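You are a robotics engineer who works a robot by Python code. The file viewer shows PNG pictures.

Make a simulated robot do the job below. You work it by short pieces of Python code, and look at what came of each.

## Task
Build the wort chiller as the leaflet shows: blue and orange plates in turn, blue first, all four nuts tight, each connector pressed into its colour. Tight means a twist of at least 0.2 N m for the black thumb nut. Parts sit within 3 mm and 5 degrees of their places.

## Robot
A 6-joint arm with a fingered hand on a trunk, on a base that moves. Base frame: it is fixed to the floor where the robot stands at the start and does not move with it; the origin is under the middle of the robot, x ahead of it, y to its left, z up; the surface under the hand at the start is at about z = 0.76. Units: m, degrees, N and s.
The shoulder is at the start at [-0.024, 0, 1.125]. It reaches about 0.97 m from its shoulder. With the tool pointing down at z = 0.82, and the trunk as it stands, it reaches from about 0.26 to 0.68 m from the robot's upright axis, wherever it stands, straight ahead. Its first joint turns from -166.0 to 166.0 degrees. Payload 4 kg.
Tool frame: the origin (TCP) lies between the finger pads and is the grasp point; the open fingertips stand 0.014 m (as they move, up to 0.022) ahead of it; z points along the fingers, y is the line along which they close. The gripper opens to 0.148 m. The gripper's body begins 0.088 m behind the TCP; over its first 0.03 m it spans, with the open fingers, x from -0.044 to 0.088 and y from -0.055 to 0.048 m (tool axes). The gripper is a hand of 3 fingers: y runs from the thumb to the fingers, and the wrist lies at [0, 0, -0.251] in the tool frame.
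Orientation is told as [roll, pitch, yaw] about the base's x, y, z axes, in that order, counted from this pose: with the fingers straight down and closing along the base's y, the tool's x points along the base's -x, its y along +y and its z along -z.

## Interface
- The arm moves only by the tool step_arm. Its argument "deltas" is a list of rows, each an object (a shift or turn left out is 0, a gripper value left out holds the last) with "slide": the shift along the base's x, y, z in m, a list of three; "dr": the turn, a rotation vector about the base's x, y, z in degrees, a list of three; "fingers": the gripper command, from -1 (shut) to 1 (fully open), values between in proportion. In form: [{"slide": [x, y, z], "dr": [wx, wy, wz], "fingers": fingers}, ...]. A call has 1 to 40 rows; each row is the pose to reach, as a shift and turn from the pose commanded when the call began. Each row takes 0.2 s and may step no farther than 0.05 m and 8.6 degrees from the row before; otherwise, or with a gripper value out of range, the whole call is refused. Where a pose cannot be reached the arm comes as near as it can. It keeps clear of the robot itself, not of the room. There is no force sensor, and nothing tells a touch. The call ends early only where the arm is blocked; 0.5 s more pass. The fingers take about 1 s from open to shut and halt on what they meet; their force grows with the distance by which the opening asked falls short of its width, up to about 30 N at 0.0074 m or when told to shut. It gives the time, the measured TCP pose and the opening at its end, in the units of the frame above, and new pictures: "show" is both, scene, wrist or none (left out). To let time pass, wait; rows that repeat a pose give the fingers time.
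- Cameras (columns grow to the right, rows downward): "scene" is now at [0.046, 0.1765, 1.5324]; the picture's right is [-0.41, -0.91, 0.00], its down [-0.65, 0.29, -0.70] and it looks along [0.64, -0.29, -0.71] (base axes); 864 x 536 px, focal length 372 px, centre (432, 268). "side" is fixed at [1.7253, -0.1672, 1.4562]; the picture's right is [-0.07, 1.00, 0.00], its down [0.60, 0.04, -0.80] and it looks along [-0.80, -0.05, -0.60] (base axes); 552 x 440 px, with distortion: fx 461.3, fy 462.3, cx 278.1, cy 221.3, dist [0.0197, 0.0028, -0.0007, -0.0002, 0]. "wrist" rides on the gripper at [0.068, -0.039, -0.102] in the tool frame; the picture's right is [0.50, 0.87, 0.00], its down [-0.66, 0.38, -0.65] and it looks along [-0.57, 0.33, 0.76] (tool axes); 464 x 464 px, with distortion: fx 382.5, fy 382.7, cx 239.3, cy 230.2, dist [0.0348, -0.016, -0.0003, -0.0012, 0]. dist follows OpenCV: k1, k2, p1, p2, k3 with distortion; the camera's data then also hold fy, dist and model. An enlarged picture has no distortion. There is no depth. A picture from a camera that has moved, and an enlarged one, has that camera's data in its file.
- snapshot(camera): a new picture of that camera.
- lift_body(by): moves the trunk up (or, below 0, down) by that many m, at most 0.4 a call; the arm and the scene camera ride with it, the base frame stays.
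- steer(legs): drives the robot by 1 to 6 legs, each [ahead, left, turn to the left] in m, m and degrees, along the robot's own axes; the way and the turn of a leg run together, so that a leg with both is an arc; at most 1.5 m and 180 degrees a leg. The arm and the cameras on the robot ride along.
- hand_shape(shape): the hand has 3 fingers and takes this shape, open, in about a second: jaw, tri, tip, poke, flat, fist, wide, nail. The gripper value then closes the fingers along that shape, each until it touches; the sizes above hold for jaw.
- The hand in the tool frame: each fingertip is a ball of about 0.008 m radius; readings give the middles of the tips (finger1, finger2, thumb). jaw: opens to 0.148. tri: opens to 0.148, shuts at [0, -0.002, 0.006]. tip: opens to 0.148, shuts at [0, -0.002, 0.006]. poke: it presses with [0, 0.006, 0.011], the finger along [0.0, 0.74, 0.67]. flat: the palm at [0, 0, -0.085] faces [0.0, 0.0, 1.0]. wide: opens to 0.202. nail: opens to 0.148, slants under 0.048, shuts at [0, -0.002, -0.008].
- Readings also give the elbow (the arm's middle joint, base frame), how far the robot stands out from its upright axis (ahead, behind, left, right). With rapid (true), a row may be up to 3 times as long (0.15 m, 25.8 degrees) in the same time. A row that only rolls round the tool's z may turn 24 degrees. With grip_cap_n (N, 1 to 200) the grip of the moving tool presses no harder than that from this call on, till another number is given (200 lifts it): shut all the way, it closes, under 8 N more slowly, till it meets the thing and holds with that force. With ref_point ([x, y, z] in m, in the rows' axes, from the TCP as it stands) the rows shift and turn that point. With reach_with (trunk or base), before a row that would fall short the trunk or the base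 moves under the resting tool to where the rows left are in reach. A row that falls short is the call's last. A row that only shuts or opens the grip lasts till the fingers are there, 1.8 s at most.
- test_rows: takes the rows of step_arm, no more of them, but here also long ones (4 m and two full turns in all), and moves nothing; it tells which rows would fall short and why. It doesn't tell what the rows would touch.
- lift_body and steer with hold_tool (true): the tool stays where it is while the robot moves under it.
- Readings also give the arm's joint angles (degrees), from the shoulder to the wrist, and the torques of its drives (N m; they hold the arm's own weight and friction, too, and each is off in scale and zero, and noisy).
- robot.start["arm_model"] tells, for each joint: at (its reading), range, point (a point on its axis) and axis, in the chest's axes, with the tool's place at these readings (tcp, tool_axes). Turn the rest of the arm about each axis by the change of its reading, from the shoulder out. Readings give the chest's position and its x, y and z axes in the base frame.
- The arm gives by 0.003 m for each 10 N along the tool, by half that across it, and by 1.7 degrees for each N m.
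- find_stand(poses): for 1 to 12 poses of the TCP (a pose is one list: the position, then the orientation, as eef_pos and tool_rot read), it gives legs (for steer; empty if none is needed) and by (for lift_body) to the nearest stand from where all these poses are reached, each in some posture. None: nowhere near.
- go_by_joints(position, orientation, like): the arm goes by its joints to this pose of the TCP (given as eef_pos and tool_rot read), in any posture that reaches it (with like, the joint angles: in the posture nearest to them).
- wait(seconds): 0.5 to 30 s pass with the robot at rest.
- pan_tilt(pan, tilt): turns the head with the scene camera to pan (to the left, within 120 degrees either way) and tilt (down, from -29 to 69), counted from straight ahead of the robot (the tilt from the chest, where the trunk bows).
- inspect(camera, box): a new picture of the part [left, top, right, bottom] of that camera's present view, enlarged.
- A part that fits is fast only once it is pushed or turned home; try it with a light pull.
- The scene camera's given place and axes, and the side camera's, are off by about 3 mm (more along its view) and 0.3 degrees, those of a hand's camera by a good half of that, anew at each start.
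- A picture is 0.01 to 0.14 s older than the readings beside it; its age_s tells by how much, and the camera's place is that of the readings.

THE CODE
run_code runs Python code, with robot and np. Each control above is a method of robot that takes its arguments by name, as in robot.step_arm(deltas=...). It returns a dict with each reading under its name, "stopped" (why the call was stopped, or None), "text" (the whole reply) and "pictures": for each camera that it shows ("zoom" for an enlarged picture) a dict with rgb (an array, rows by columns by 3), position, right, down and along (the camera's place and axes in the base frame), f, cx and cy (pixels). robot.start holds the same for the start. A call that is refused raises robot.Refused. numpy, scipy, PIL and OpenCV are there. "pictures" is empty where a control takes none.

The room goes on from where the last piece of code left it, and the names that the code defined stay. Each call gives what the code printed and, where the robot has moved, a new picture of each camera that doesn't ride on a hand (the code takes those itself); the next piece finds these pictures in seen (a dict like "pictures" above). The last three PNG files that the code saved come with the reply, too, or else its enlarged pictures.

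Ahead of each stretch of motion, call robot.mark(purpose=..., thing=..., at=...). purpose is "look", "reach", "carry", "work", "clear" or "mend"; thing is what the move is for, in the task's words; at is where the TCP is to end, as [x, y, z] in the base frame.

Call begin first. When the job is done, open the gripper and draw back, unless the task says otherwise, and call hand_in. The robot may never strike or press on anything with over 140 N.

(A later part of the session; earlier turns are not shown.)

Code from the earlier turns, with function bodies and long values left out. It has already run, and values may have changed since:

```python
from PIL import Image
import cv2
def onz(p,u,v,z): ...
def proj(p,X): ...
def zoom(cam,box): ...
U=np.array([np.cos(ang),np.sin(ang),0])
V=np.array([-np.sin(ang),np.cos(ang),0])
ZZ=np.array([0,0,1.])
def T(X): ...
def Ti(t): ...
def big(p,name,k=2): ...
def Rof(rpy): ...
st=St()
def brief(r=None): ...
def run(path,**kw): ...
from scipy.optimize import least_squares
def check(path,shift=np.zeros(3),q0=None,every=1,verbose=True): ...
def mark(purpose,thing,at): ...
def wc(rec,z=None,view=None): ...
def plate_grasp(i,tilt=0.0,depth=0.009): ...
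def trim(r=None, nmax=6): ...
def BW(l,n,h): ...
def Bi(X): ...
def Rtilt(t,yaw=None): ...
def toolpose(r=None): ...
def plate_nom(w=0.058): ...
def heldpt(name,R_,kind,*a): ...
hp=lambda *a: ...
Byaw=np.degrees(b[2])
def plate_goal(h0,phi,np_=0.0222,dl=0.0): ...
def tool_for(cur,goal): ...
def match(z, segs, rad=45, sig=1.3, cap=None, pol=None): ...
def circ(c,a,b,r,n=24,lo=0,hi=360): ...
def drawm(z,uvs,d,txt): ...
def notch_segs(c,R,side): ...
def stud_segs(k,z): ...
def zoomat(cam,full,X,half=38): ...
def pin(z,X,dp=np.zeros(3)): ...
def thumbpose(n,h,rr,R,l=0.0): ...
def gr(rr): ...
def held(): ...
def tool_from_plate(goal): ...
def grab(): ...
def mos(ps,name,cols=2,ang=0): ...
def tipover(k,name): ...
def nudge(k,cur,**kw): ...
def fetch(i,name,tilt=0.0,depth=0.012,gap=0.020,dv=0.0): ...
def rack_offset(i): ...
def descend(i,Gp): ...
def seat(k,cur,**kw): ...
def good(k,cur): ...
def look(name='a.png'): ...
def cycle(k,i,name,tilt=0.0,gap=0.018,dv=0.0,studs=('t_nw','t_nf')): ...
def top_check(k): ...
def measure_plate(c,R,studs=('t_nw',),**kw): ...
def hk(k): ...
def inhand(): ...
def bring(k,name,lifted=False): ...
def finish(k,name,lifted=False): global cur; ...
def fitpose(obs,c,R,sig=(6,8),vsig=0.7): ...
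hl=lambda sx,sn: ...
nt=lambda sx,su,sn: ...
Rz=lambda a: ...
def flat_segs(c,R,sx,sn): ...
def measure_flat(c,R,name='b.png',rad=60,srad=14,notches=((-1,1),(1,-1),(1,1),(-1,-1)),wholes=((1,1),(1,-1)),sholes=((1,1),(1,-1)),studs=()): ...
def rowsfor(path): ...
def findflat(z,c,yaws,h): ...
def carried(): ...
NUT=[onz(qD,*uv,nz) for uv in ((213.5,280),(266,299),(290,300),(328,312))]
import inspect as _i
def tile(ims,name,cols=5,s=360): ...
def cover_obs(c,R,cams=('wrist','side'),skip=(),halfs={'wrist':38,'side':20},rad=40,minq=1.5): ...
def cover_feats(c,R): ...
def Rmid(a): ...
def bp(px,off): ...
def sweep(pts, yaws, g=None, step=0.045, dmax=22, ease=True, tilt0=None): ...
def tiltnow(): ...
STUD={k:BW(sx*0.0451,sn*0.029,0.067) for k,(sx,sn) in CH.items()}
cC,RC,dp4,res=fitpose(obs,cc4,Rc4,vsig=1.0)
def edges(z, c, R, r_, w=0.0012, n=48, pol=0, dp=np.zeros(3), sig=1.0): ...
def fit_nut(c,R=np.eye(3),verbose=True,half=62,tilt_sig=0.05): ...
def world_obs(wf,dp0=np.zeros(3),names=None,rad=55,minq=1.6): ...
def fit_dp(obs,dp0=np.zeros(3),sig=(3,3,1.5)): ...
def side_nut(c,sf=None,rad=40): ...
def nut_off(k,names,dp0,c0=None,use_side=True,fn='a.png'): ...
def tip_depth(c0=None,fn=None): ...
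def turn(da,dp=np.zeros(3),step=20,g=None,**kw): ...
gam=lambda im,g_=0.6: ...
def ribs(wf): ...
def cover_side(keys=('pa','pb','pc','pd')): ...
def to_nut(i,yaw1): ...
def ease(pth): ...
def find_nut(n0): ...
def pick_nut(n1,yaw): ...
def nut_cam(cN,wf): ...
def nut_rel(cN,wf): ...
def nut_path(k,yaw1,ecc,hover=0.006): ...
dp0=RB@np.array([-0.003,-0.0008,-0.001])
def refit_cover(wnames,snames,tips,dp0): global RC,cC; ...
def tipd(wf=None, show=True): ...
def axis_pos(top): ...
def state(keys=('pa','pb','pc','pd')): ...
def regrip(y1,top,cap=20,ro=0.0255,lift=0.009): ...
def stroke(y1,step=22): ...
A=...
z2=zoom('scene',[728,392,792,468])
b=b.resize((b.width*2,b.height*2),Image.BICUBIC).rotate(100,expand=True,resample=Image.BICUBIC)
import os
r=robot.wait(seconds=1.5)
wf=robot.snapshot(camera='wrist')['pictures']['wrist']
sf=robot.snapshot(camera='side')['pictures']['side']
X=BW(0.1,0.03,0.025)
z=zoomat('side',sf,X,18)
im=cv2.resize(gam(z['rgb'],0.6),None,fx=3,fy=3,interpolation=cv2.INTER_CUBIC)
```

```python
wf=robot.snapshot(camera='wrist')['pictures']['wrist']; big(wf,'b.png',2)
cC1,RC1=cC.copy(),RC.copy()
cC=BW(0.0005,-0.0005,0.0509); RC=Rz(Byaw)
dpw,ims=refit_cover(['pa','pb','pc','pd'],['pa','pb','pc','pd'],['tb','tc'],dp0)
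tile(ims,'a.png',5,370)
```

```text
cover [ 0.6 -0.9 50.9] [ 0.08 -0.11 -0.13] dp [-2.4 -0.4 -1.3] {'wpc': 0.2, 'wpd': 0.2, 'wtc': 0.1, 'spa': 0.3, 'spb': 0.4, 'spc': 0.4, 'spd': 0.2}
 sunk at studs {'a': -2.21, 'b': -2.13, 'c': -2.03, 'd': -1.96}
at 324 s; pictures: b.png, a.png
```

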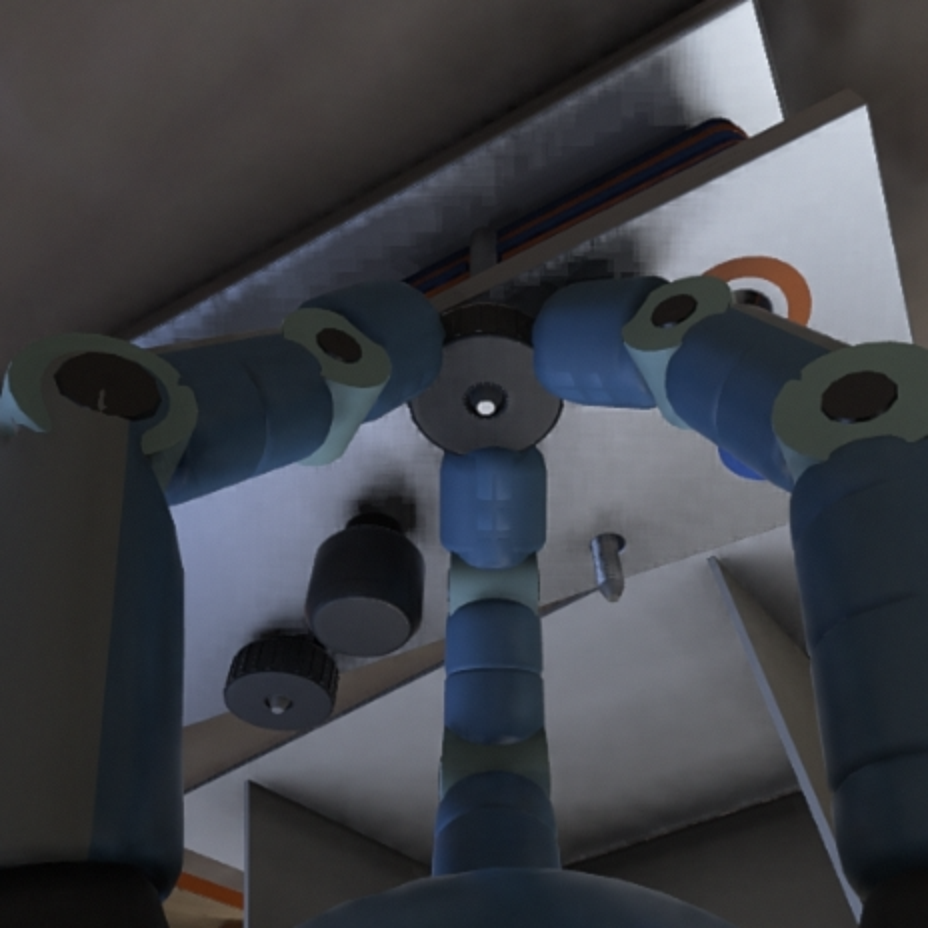

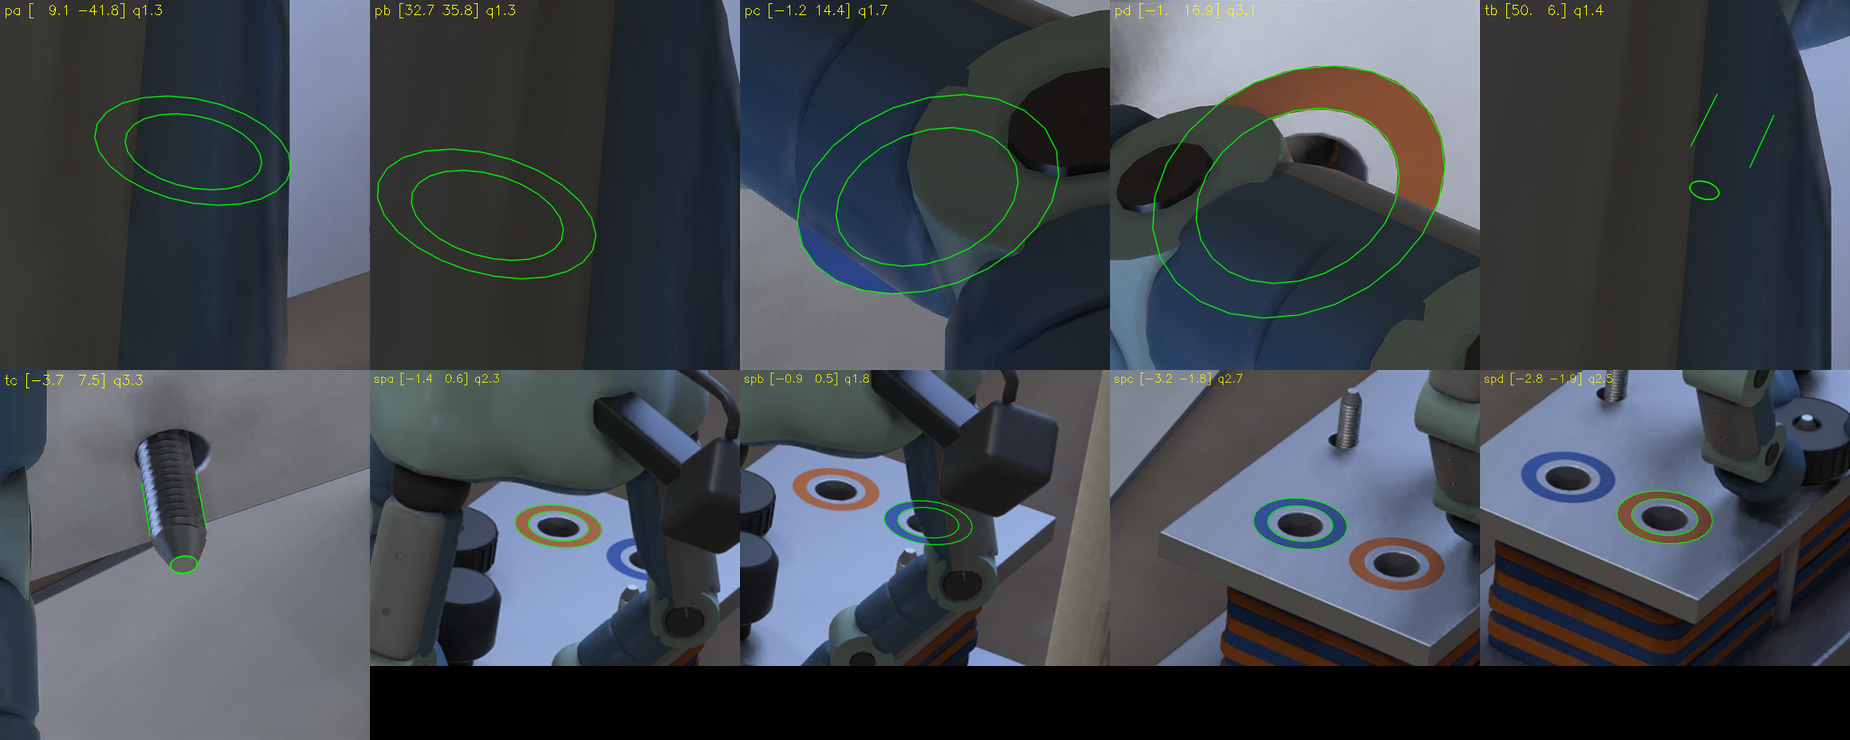

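```python
regrip(57,-0.00205,cap=25); A=[];B=[]
for y1 in (-10.5,-78,-145.5):
    r=stroke(y1,17); d,a_,b_=state(); A+=[a_];B+=[b_]; cover_side()
    if r['joint torques'][-1]>0.45: break
tile(A+[np.zeros((10,10,3),np.uint8)]*(4-len(A))+B,'a.png',4,470)
```

```text
shut 0.0215 [[0.016, 0.008, 0.0048], [-0.0147, 0.0099, 0.0057], [0.0002, -0.0173, 0.005]] tq [2.71, -28.87, 0.28, -6.99, 0.27, -0.31, 0.08] q6 -74.2 pos [ 2.  -0.2  2.6]
yaw cmd -10.5 read -10.5 q6 -7.1 tq [3.11, -27.2, 0.46, -6.4, 0.14, -0.23, 0.28] gap 0.0218 pos [ 2.2 -0.2  2.2]
   [[0.0176, 0.0049, 0.0043], [-0.0131, 0.0123, 0.0053], [0.0005, -0.0159, 0.0045]]
nut top above tip -1.95 mm
cover ports, mm up {'pa': (-0.0, 1.4), 'pb': (-0.06, 2.0), 'pc': (-0.09, 2.4), 'pd': (-0.15, 2.2)}
yaw cmd -78.0 read -78.0 q6 60.6 tq [5.45, -26.65, 0.41, -5.96, -0.59, 0.29, 0.31] gap 0.0219 pos [0.3 2.8 1.3]
   [[0.0132, 0.0093, 0.0054], [-0.0165, 0.0081, 0.0067], [-0.0005, -0.0172, 0.0051]]
nut top above tip -2.60 mm
cover ports, mm up {'pa': (-0.03, 2.1), 'pb': (-0.08, 1.8), 'pc': (-0.27, 2.5), 'pd': (-0.36, 2.4)}
yaw cmd -145.5 read -145.2 q6 127.9 tq [4.82, -27.35, 0.14, -7.1, -0.12, -0.39, 0.37] gap 0.022 pos [ 0.2 -1.4  1.7]
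   [[0.0131, 0.0127, 0.0049], [-0.011, 0.0117, 0.005], [-0.0005, -0.0172, 0.0051]]
nut top above tip -2.70 mm
cover ports, mm up {'pa': (2.87, 1.2), 'pb': (-0.02, 1.7), 'pc': (-0.39, 2.5), 'pd': (-0.5, 2.3)}
at 332 s; pictures: scene, side, a.png
```

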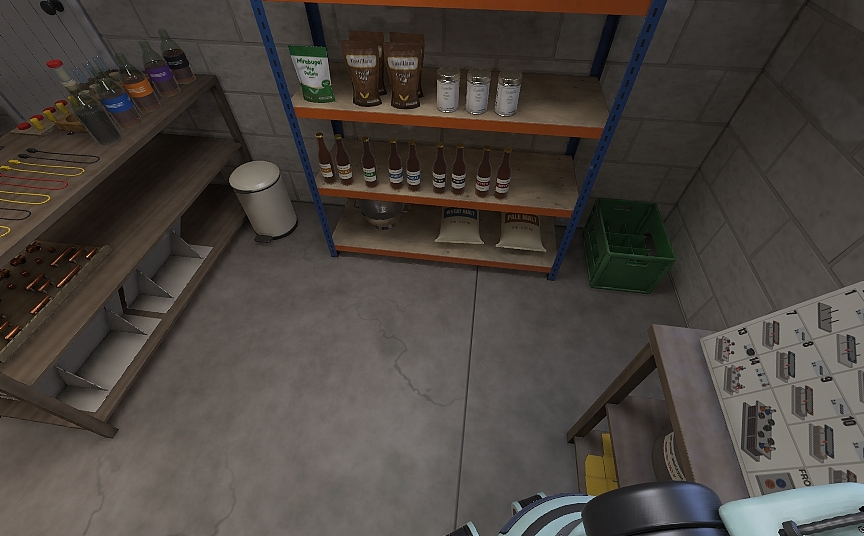

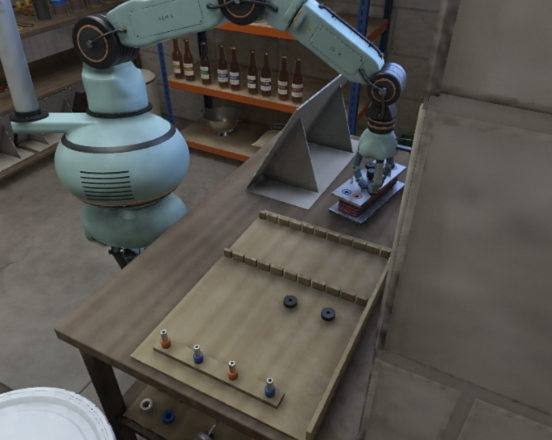

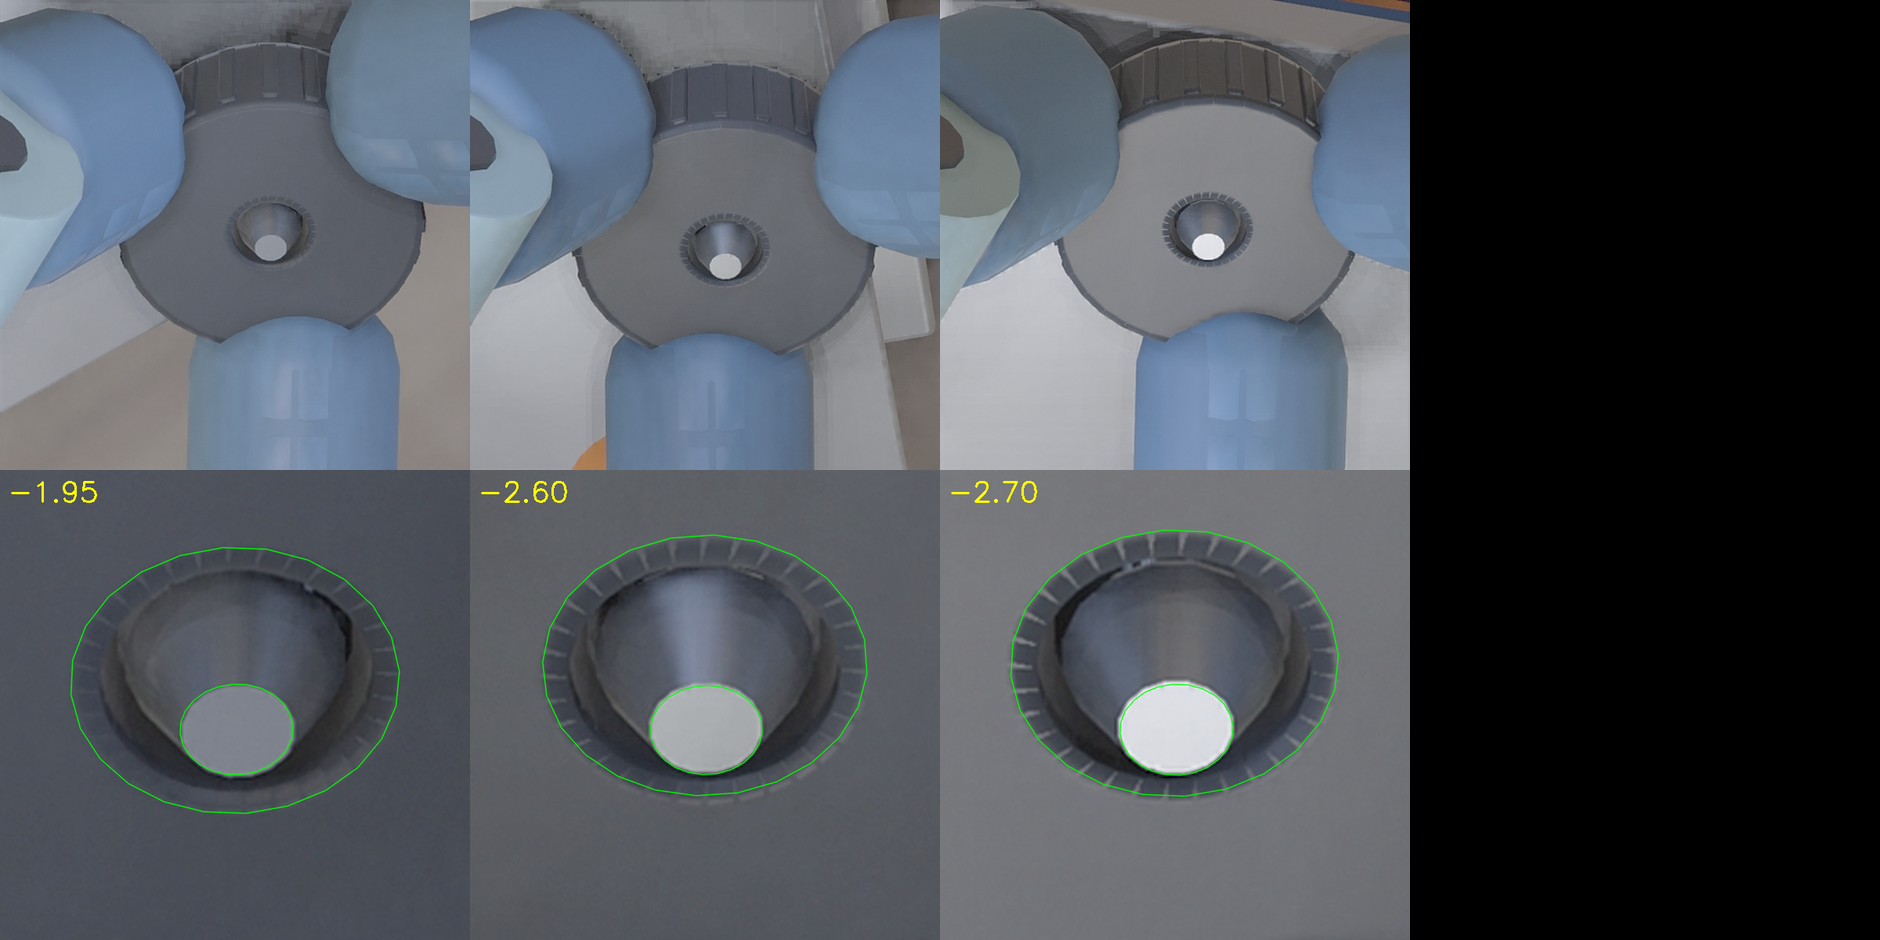

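```python
def to_nut(i,yaw1):
    n0=NUT[i].copy(); p0=st.p.copy(); y0=st.yaw; g_=gr(0.0255); t0=T(p0); tn=T(n0)
    up=[(p0,st.R,g_),(p0+ZZ*0.012,st.R,g_)]
    a=p0+ZZ*0.012; b=p0+ZZ*0.042+U*0.012
    um=max(0.82,t0[0]+0.35*(tn[0]-t0[0])); vm=max(0.262,0.5*(t0[1]+tn[1]))
    pts=[a,b,Ti((um,vm,0.892)),Ti((0.99,0.6*tn[1]+0.4*vm,0.868)),n0+ZZ*0.044-U*0.010,n0+ZZ*0.034]
    fr=[0,0.06,0.47,0.80,0.99,1]
    pth=up+sweep(pts,[y0+(yaw1-y0)*f for f in fr],g=[g_,g_,gr(0.027),gr(0.027),gr(0.027),gr(0.027)],dmax=22,step=0.05)
    return n0,ease(pth)
n0,pathA=to_nut(2,111); check(pathA,every=2)
mark('clear','black thumb nut',pathA[2][0])
r=run(pathA[:1])
mark('reach','black thumb nut',n0+ZZ*0.002)
r=run(pathA[1:],rapid=True); brief(r); st.yaw=111
n1,im,wf=find_nut(n0); cover_side()
s=zoom('side',[322,153,414,226])
tile([wf['rgb'],im,s['rgb']],'a.png',3,630)
```

```text
0 [0.6953 0.2912 0.8408] [108.  69.  55.   8.  59. 128.] err 0.0000 forearm 0.087 hand 0.126
2 [0.7114 0.291  0.8837] [110.  65.  57.   8.  62. 107.] err 0.0000 forearm 0.118 hand 0.124
4 [0.7518 0.2854 0.8896] [113.  63.  61.   8.  60.  63.] err 0.0000 forearm 0.123 hand 0.118
6 [0.8007 0.2767 0.8918] [117.  61.  65.   8.  58.  19.] err 0.0000 forearm 0.126 hand 0.113
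8 [0.8618 0.2697 0.8903] [123.  61.  66.   8.  57. -27.] err 0.0000 forearm 0.141 hand 0.083
10 [0.9422 0.2648 0.8787] [130.  64.  64.   7.  57. -73.] err 0.0000 forearm 0.172 hand 0.166
12 [1.0148 0.259  0.8591] [ 136.   69.   59.    6.   58. -119.] err 0.0000 forearm 0.203 hand 0.241
14 [1.0701 0.2545 0.8217] [ 140.   76.   51.    6.   59. -155.] err 0.0000 forearm 0.218 hand 0.281
15 [1.0781 0.2542 0.8153] [ 141.   77.   50.    6.   59. -160.] err 0.0000 forearm 0.219 hand 0.287
t 336.7 T [1.0765 0.2548 0.817 ] rot [0.4, 0.2, 110.9] gap 0.0386 q [140.5, 77.2, 0.0, 49.0, 5.5, 60.2, -159.4] stop None
nut [1.0782 0.2542 0.7813] 3.342337642964703
cover ports, mm up {'pa': (0.02, 2.1), 'pb': (-0.06, 2.3), 'pc': (-0.36, 2.6), 'pd': (-0.46, 2.4)}
at 337 s; pictures: scene, side, a.png
```

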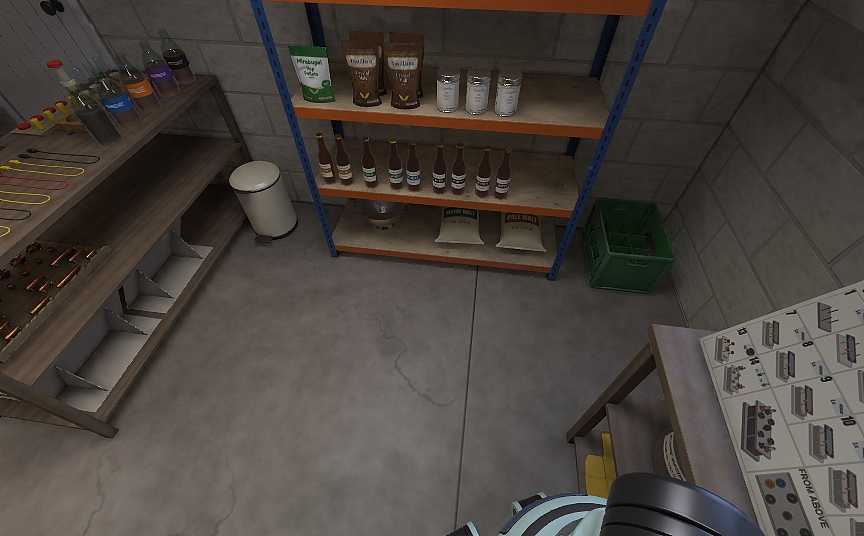

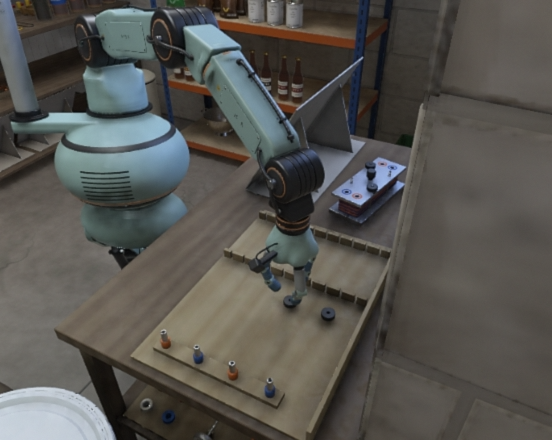

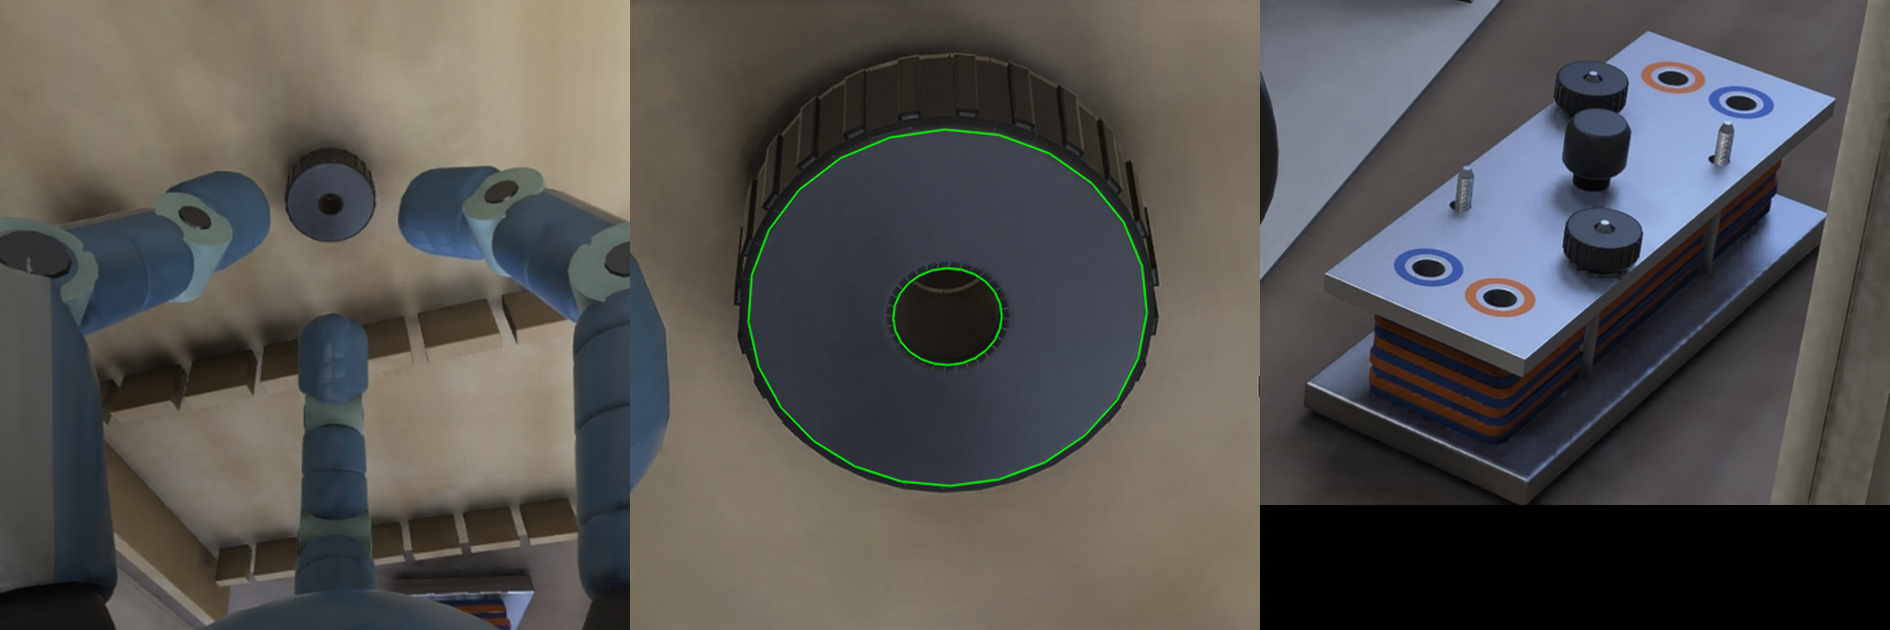

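```python
r=pick_nut(n1,111)
pt,Rt=toolpose(); cN,RNu,im,wf=fit_nut(pt-ZZ*0.002)
ecc=nut_rel(cN,wf); print(ecc*1e3)
pathB=nut_path('b',152,ecc); q=check(pathB,every=2)
pe=pathB[-1][0]-ZZ*0.024
print(robot.test_rows(deltas=rowsfor(pathB+[(pe,pathB[-1][1],st.g)]))['text'])
tile([wf['rgb'],im],'a.png',2,600)
```

```text
t 337.9 T [1.0787 0.2548 0.7846] rot [0.2, 0.1, 110.7] gap 0.0386 q [140.3, 80.9, 0.0, 47.0, 5.5, 58.4, -159.3] stop None
[2.18, -27.72, 0.83, -6.17, -0.03, -0.13, 0.04]
0.0235 [[0.0146, 0.0079, 0.0059], [-0.0145, 0.0093, 0.0051], [-0.0001, -0.0193, 0.0066]] [2.06, -27.89, 0.57, -6.64, 0.0, 0.0, 0.1]
nut fit: inliers 28 / 58 normal deg [ 2.5 -3.4]
[-0.5442 -0.5255  0.7707]
0 [1.079  0.2542 0.7929] [ 141.   79.   49.    6.   58. -160.] err 0.0000 forearm 0.212 hand 0.286
2 [1.0274 0.2647 0.8511] [ 137.   71.   55.    6.   60. -161.] err 0.0000 forearm 0.205 hand 0.253
4 [0.9477 0.2839 0.8793] [ 130.   68.   56.    7.   61. -163.] err 0.0000 forearm 0.174 hand 0.199
6 [0.8657 0.296  0.8855] [ 123.   66.   56.    7.   62. -164.] err 0.0000 forearm 0.143 hand 0.156
8 [0.7838 0.3016 0.8863] [ 116.   66.   55.    8.   63. -164.] err 0.0000 forearm 0.124 hand 0.135
10 [0.6995 0.3017 0.8867] [ 109.   67.   51.    8.   65. -164.] err 0.0000 forearm 0.120 hand 0.134
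12 [0.6273 0.306  0.8747] [ 103.   72.   41.    8.   69. -163.] err 0.0000 forearm 0.101 hand 0.141
14 [0.6092 0.31   0.8627] [ 102.   76.   35.    8.   71. -161.] err 0.0000 forearm 0.086 hand 0.146
15 [0.6077 0.3104 0.8627] [ 101.   76.   34.    8.   71. -161.] err 0.0000 forearm 0.085 hand 0.146
every row is in reach
fingertips at the last pose, as now bent (base frame): [[0.69, 0.035, 0.834], [0.663, 0.048, 0.835], [0.689, 0.066, 0.834]]
at 339 s; pictures: scene, side, a.png
```

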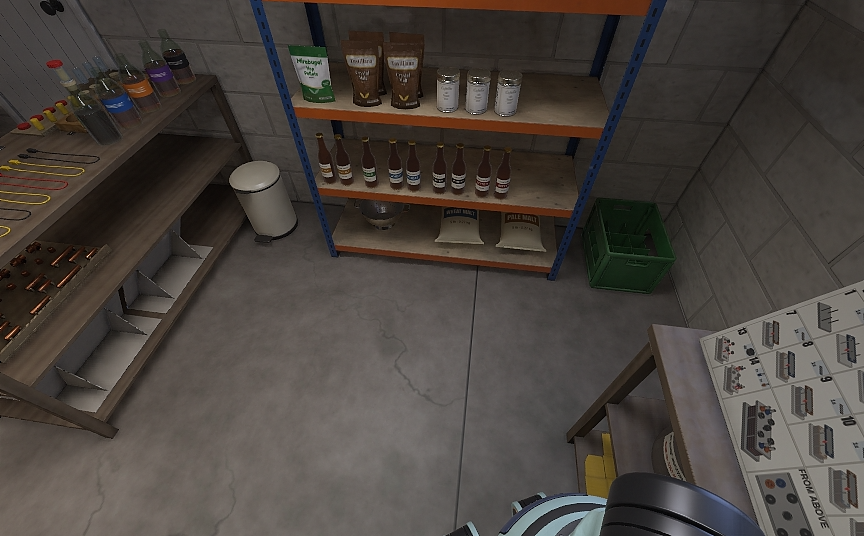

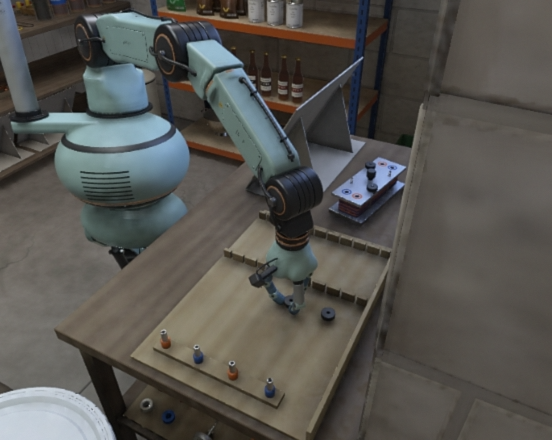

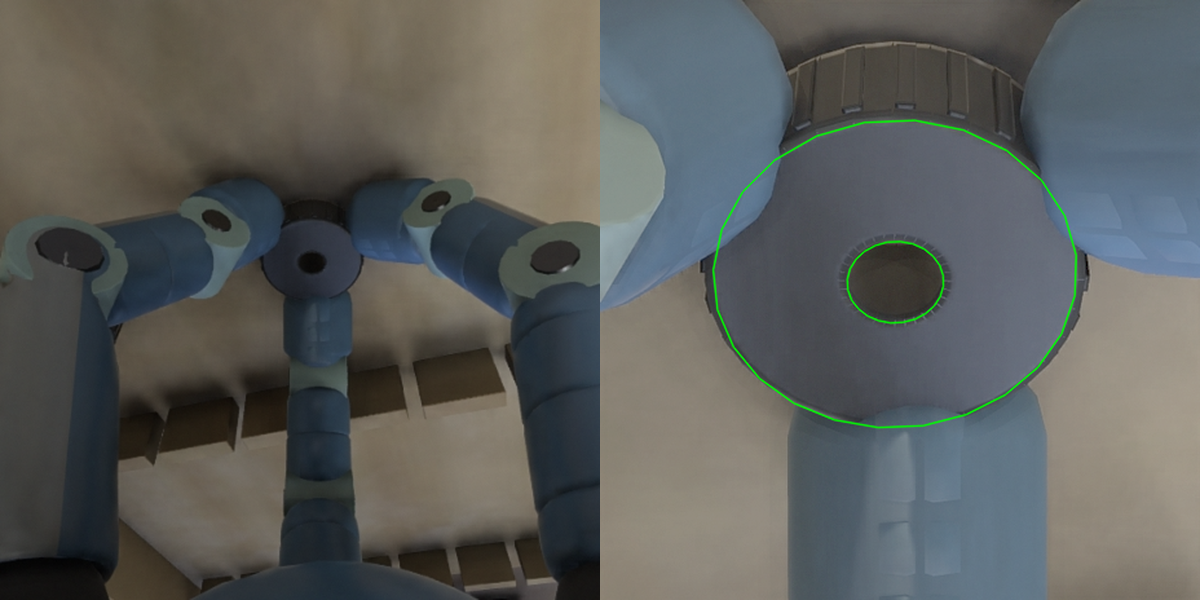

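```python
st.stud=STUD['b']; mark('carry','black thumb nut',STUD['b']+ZZ*0.004)
r=run(pathB); brief(r); st.yaw=152; print(r['fingertips'],r['joint torques'])
wf=robot.snapshot(camera='wrist')['pictures']['wrist']; sf=robot.snapshot(camera='side')['pictures']['side']
tile([wf['rgb'],zoomat('side',sf,STUD['b']+ZZ*0.01,18)['rgb']],'b.png',2,800)
dpw,ims=refit_cover(['pa','pb'],['pa','pc','pd'],[],dp0)
XN,dpw=nut_off('b',['pa','pb','hb'],dpw)
```

```text
t 342.8 T [0.6072 0.3119 0.8645] rot [0.1, 0.2, 151.9] gap 0.0 q [101.3, 77.1, 0.0, 31.8, 7.7, 73.0, -160.7] stop None
[[0.0048, 0.0023, 0.0062], [-0.0055, 0.0026, 0.0075], [0.0002, -0.0062, 0.0055]] [2.91, -28.9, 0.6, -6.03, 0.04, -0.12, 0.06]
cover [ 1.2 -0.5 51.2] [-0.13 -0.03 -0.  ] dp [-2.2 -1.3 -0.5] {'wpa': 0.3, 'wpb': 0.2, 'spa': 0.0, 'spc': 0.2, 'spd': 0.2}
 sunk at studs {'a': -1.81, 'b': -1.94, 'c': -1.75, 'd': -1.89}
nut fit: inliers 29 / 58 normal deg [-0.7  0.6]
dp [-2.  -1.2 -0.3] {'pa': 1.2, 'pb': 1.0, 'hb': 2.0}
wrist [-3.4 -5.  18.9] both [-7.8 -9.3 11.1] side miss 1.4 reading [ 2.2  0.9 23.3] cmd [ 3.  -0.4 21.6]
at 343 s; pictures: scene, side, b.png, a.png
```

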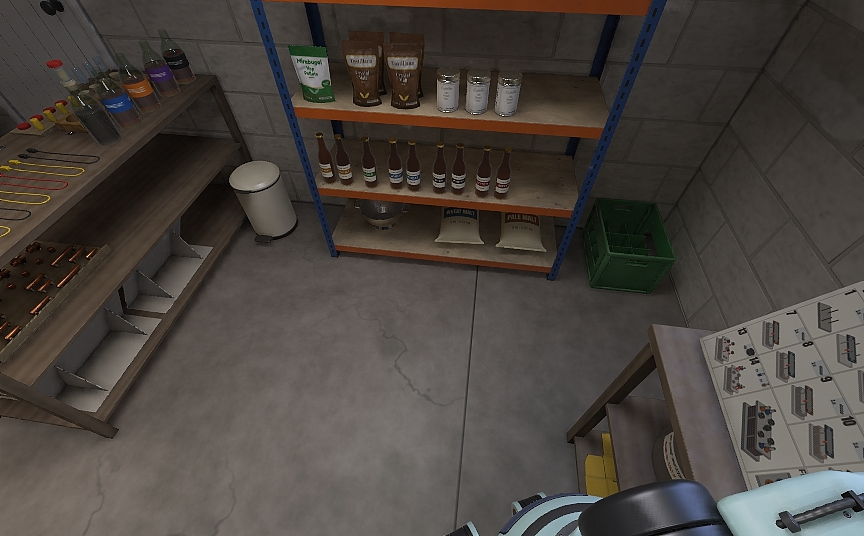

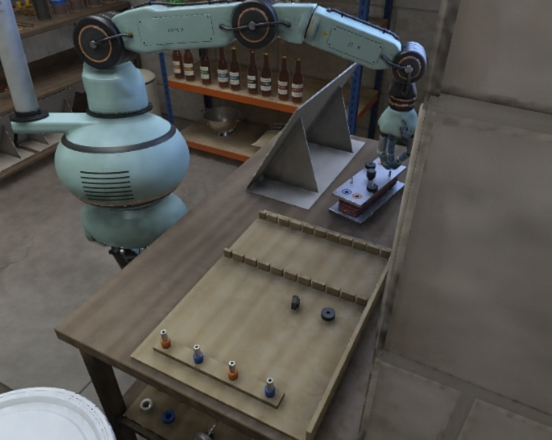

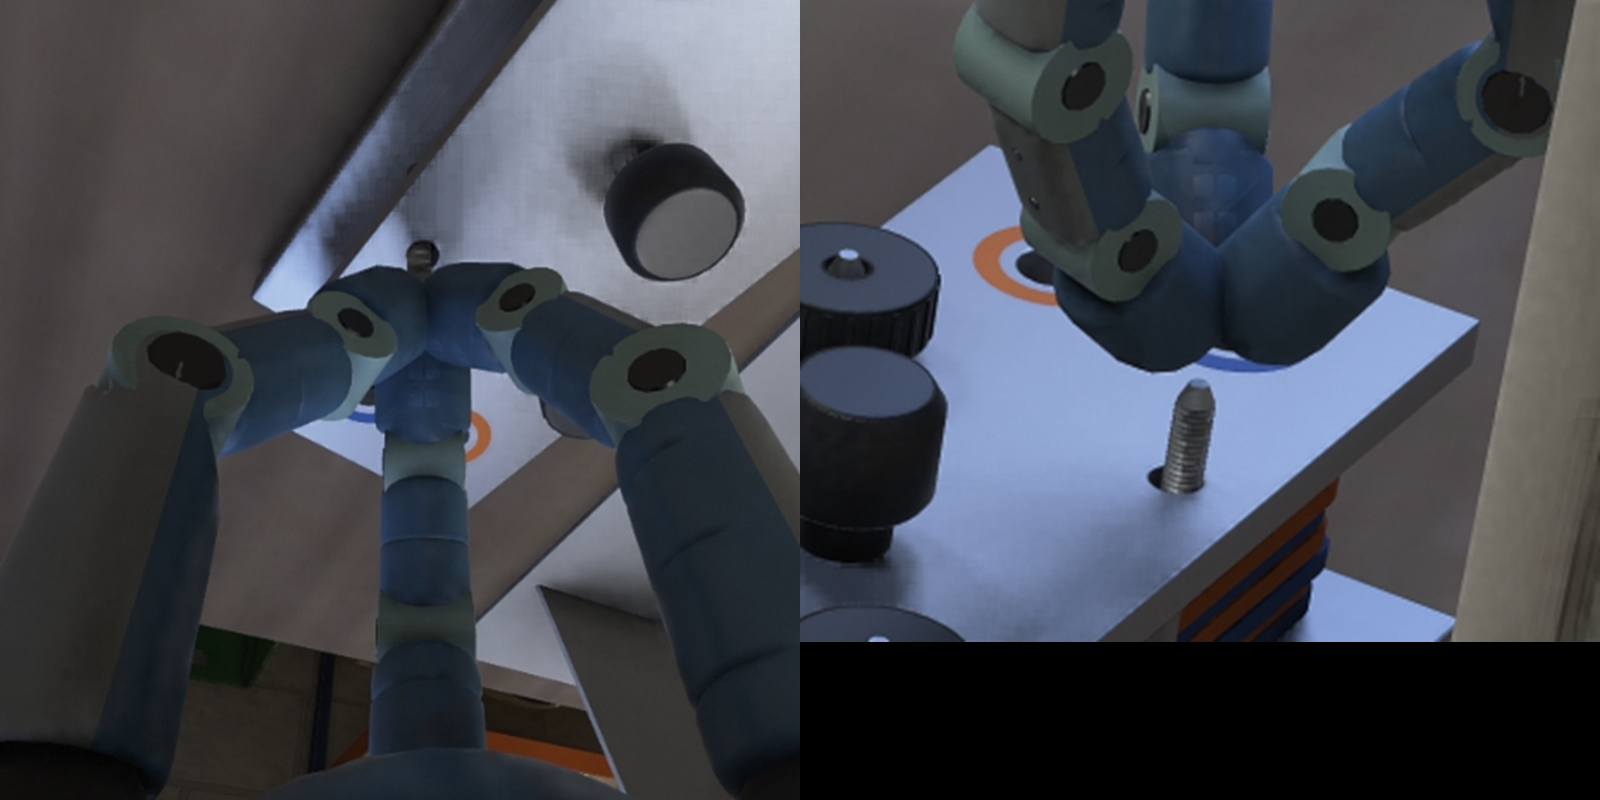

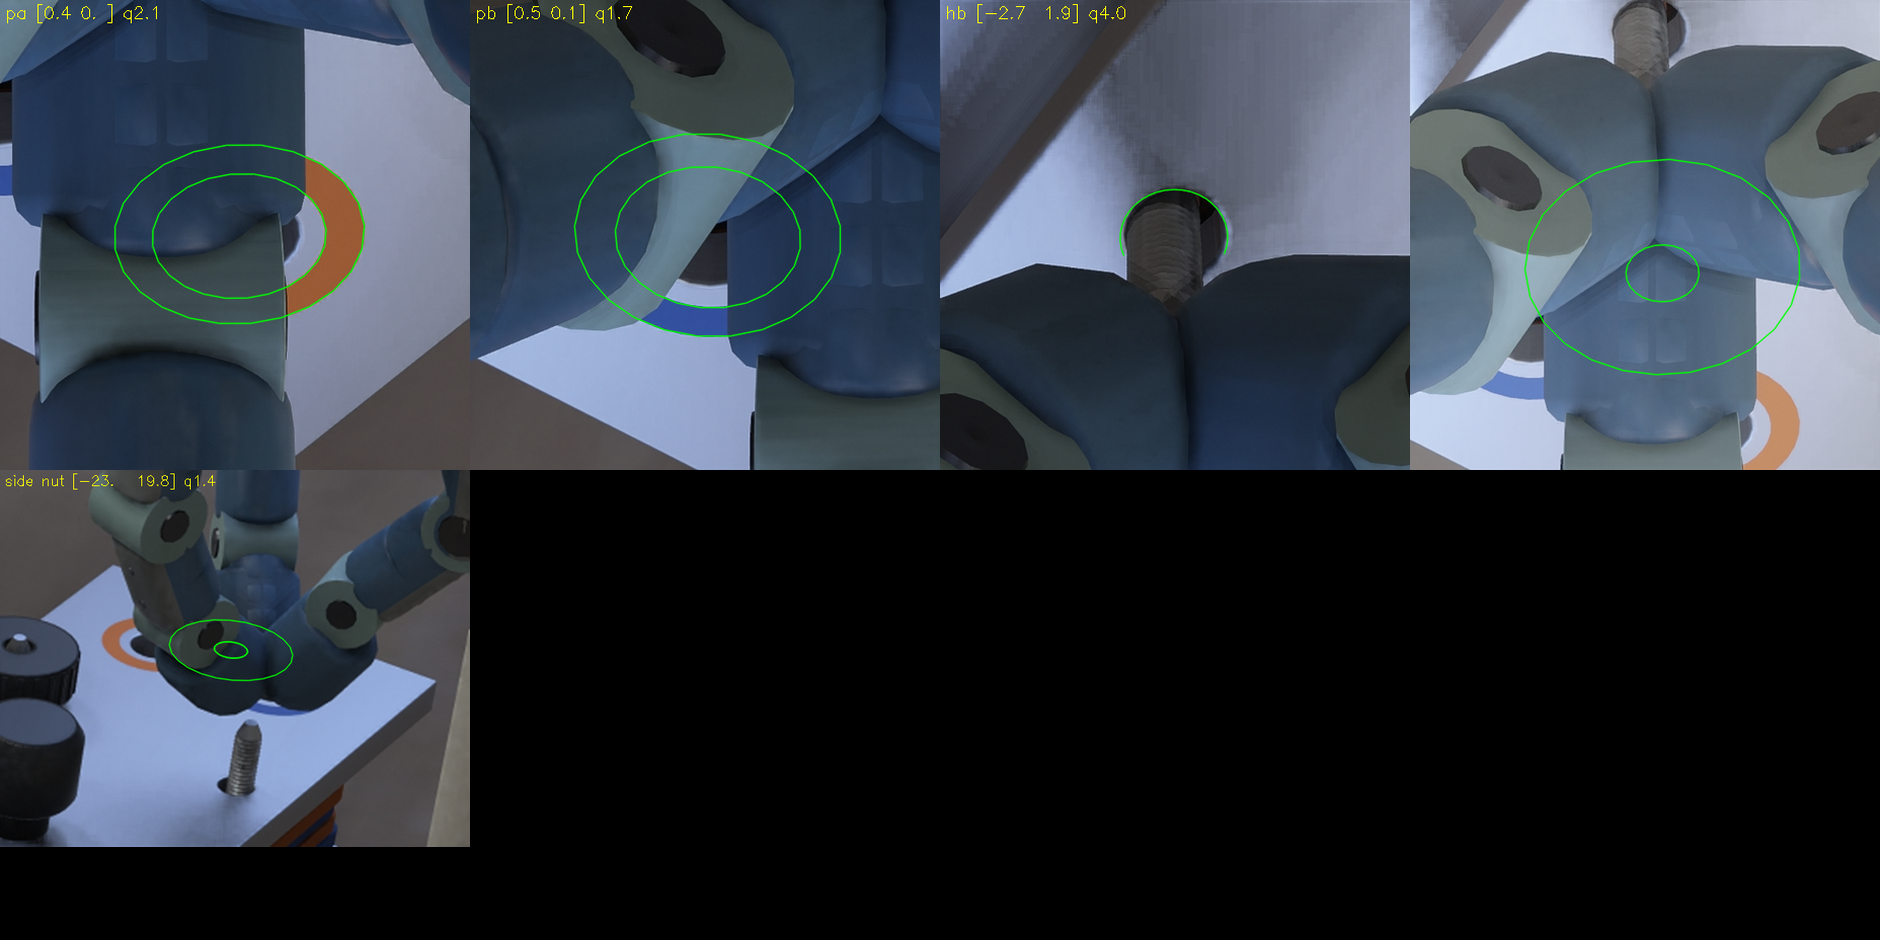

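```python
sf=robot.snapshot(camera='side')['pictures']['side']
X0=NUT[2]+V*0.008
zA=zoomat('side',sf,X0,14); zB=zoomat('side',sf,X0,45)
tile([gam(zA['rgb'],0.5),gam(zB['rgb'],0.7)],'a.png',2,930)
print(T(np.array(sf['position'])))
```

```text
[1.6535 0.5202 1.4562]
at 343 s; pictures: a.png
```

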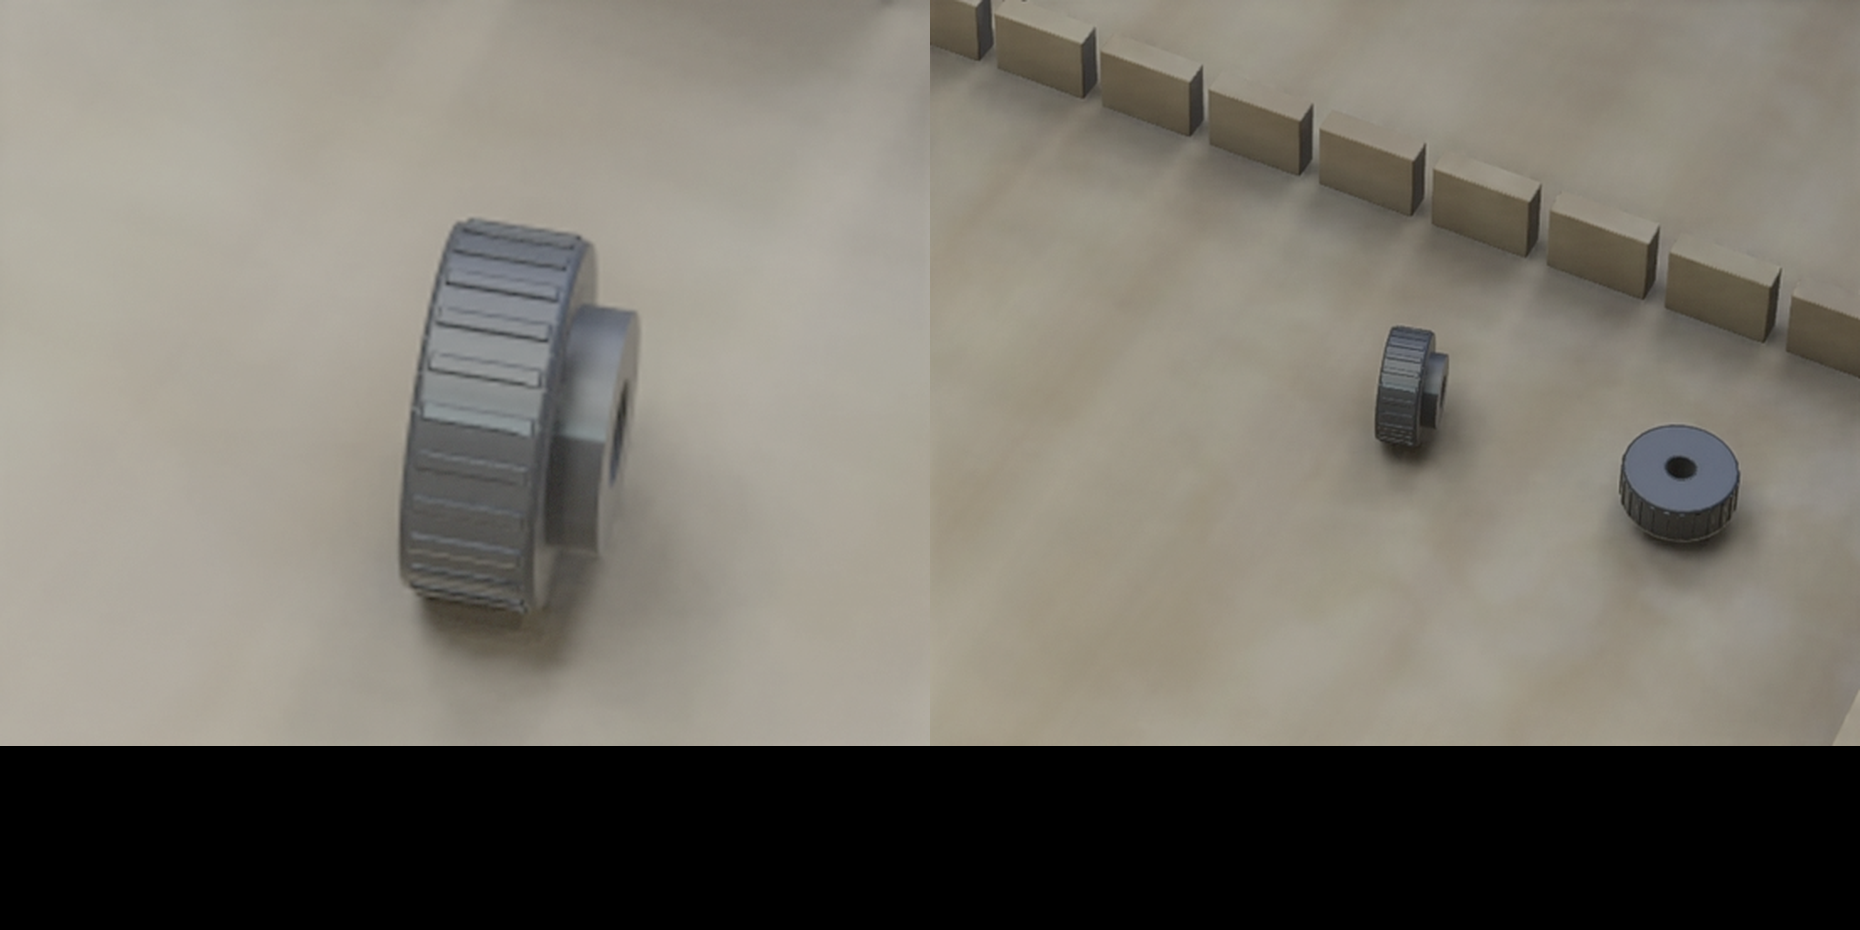

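```python
def wheel(c,az):
    a=U*np.cos(np.radians(az))+V*np.sin(np.radians(az)); e=np.cross(ZZ,a)
    return a,e,[circ(c-a*0.005,e,ZZ,0.0136,36),circ(c+a*0.005,e,ZZ,0.0136,36),circ(c+a*0.009,e,ZZ,0.0087,36),circ(c+a*0.009,e,ZZ,0.0035,24)]
s_=552/930
pts_left=np.array([(455,228),(432,300),(415,400),(402,500),(400,565)])*s_; pts_mid=np.array([(585,240),(565,320),(548,420),(533,520),(527,600)])*s_
pts_col=np.array([(635,311),(639,350),(632,430),(618,510),(603,555),(603,440),(615,360)])*s_; pts_top=np.array([(470,219),(415,590)])*s_
def dist(P_,poly):
    uv=proj(zA,poly); uv=np.concatenate([np.linspace(a,b,8) for a,b in zip(uv[:-1],uv[1:])]); return np.array([np.min(np.linalg.norm(uv-p,axis=1)) for p in P_])
def f(x):
    c=Ti((x[0],x[1],0.7674+0.0139)); a,e,C_=wheel(c,x[2])
    return np.r_[dist(pts_left,C_[0]),dist(pts_top,C_[0]),dist(pts_mid,C_[1]),dist(pts_col,C_[2])]
best=min((least_squares(f,[1.078,v0,az0],x_scale=[1e-3,1e-3,1],diff_step=1e-4) for v0 in (0.26,0.265) for az0 in (95,110,125)),key=lambda o:o.cost)
print(best.x,best.cost); cW=Ti((best.x[0],best.x[1],0.7813)); aW,eW,C_=wheel(cW,best.x[2])
Image.fromarray(cv2.resize(drawm(dict(zA,rgb=gam(zA['rgb'],0.5)),[proj(zA,c_) for c_ in C_],np.zeros(2),''),None,fx=1.6,fy=1.6)).save('a.png')
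```

```text
[  1.0798   0.2654 104.6193] 54.09328079154496
at 343 s; pictures: a.png
```

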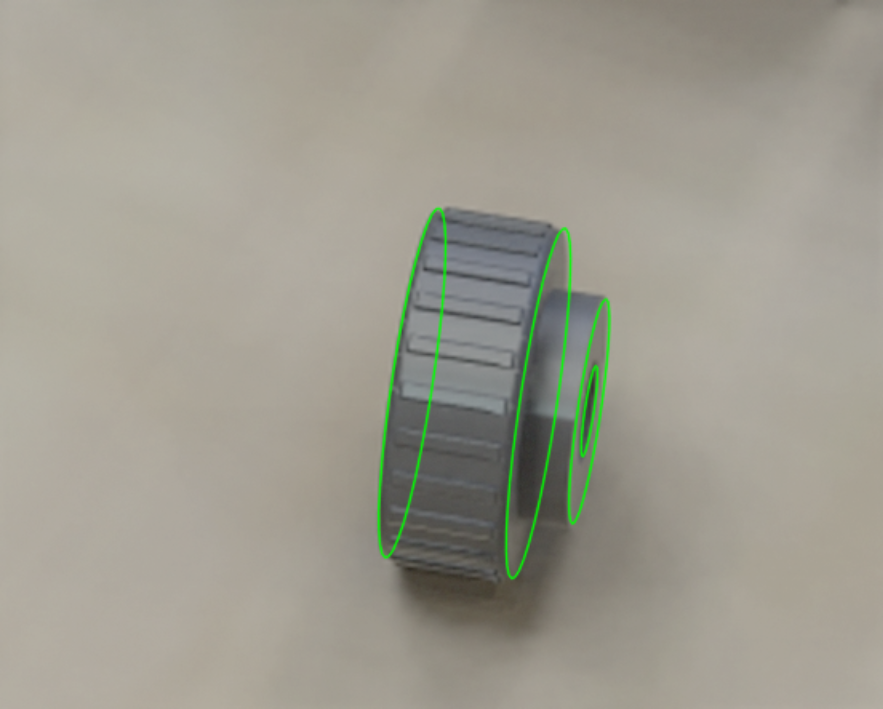

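```python
yW=111.6; rW=0.027
pP=cW+aW*(rW-0.0185); pP[2]=0.7945
p0=st.p.copy()
pathA=ease(sweep([p0,p0+ZZ*0.022+U*0.02,Ti((0.82,0.295,0.888)),Ti((0.99,0.28,0.868)),pP+ZZ*0.036-U*0.008,pP+ZZ*0.028],[152,150,133,118,112,yW],g=[-1,-1,gr(rW),gr(rW),gr(rW),gr(rW)],dmax=7.5,step=0.046))
rest=[(pP,Rof([0,0,yW]),gr(rW)),(pP+aW*0.018,Rof([0,0,yW]),gr(rW)),(pP+aW*0.011-ZZ*0.0125,Rof([0,0,yW]),gr(rW))]
print(robot.test_rows(deltas=rowsfor(pathA+rest))['text']); check(pathA+rest,every=4)
mark('mend','black thumb nut',pP+aW*0.018)
r=run(pathA); brief(r); st.yaw=yW
wf=robot.snapshot(camera='wrist')['pictures']['wrist']; z=zoomat('wrist',wf,cW,70)
d,q_,uvs=match(z,wheel(cW,104.6)[2][1:],rad=40); print(d,q_)
uv=pin(z,cW)+d; print(T(onz(z,uv[0],uv[1],cW[2])))
tile([wf['rgb'],drawm(dict(z,rgb=gam(z['rgb'])),uvs,d,'')],'a.png',2,800)
```

```text
every row is in reach
fingertips at the last pose, as now bent (base frame): [[1.099, -0.163, 0.777], [1.095, -0.153, 0.776], [1.107, -0.155, 0.777]]
0 [0.6368 0.3101 0.8852] [ 104.   72.   40.    8.   70. -161.] err 0.0000 forearm 0.109 hand 0.143
4 [0.803  0.2965 0.888 ] [ 118.   65.   57.    8.   62. -161.] err 0.0000 forearm 0.127 hand 0.133
8 [0.9672 0.2819 0.8725] [ 131.   69.   55.    7.   61. -160.] err 0.0000 forearm 0.180 hand 0.213
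12 [1.0776 0.2737 0.8225] [ 140.   81.   40.    5.   65. -159.] err 0.0000 forearm 0.211 hand 0.296
15 [1.0748 0.2843 0.782 ] [ 139.   89.   30.    5.   67. -158.] err 0.0000 forearm 0.187 hand 0.296
t 345.9 T [1.0764 0.2722 0.8241] rot [0.0, 0.4, 111.6] gap 0.0376 q [139.9, 80.5, 0.0, 40.5, 5.1, 65.1, -158.9] stop None
[ 8.7359 -0.6039] 2.004186119432697
[1.0796 0.2643 0.7813]
at 346 s; pictures: scene, side, a.png
```

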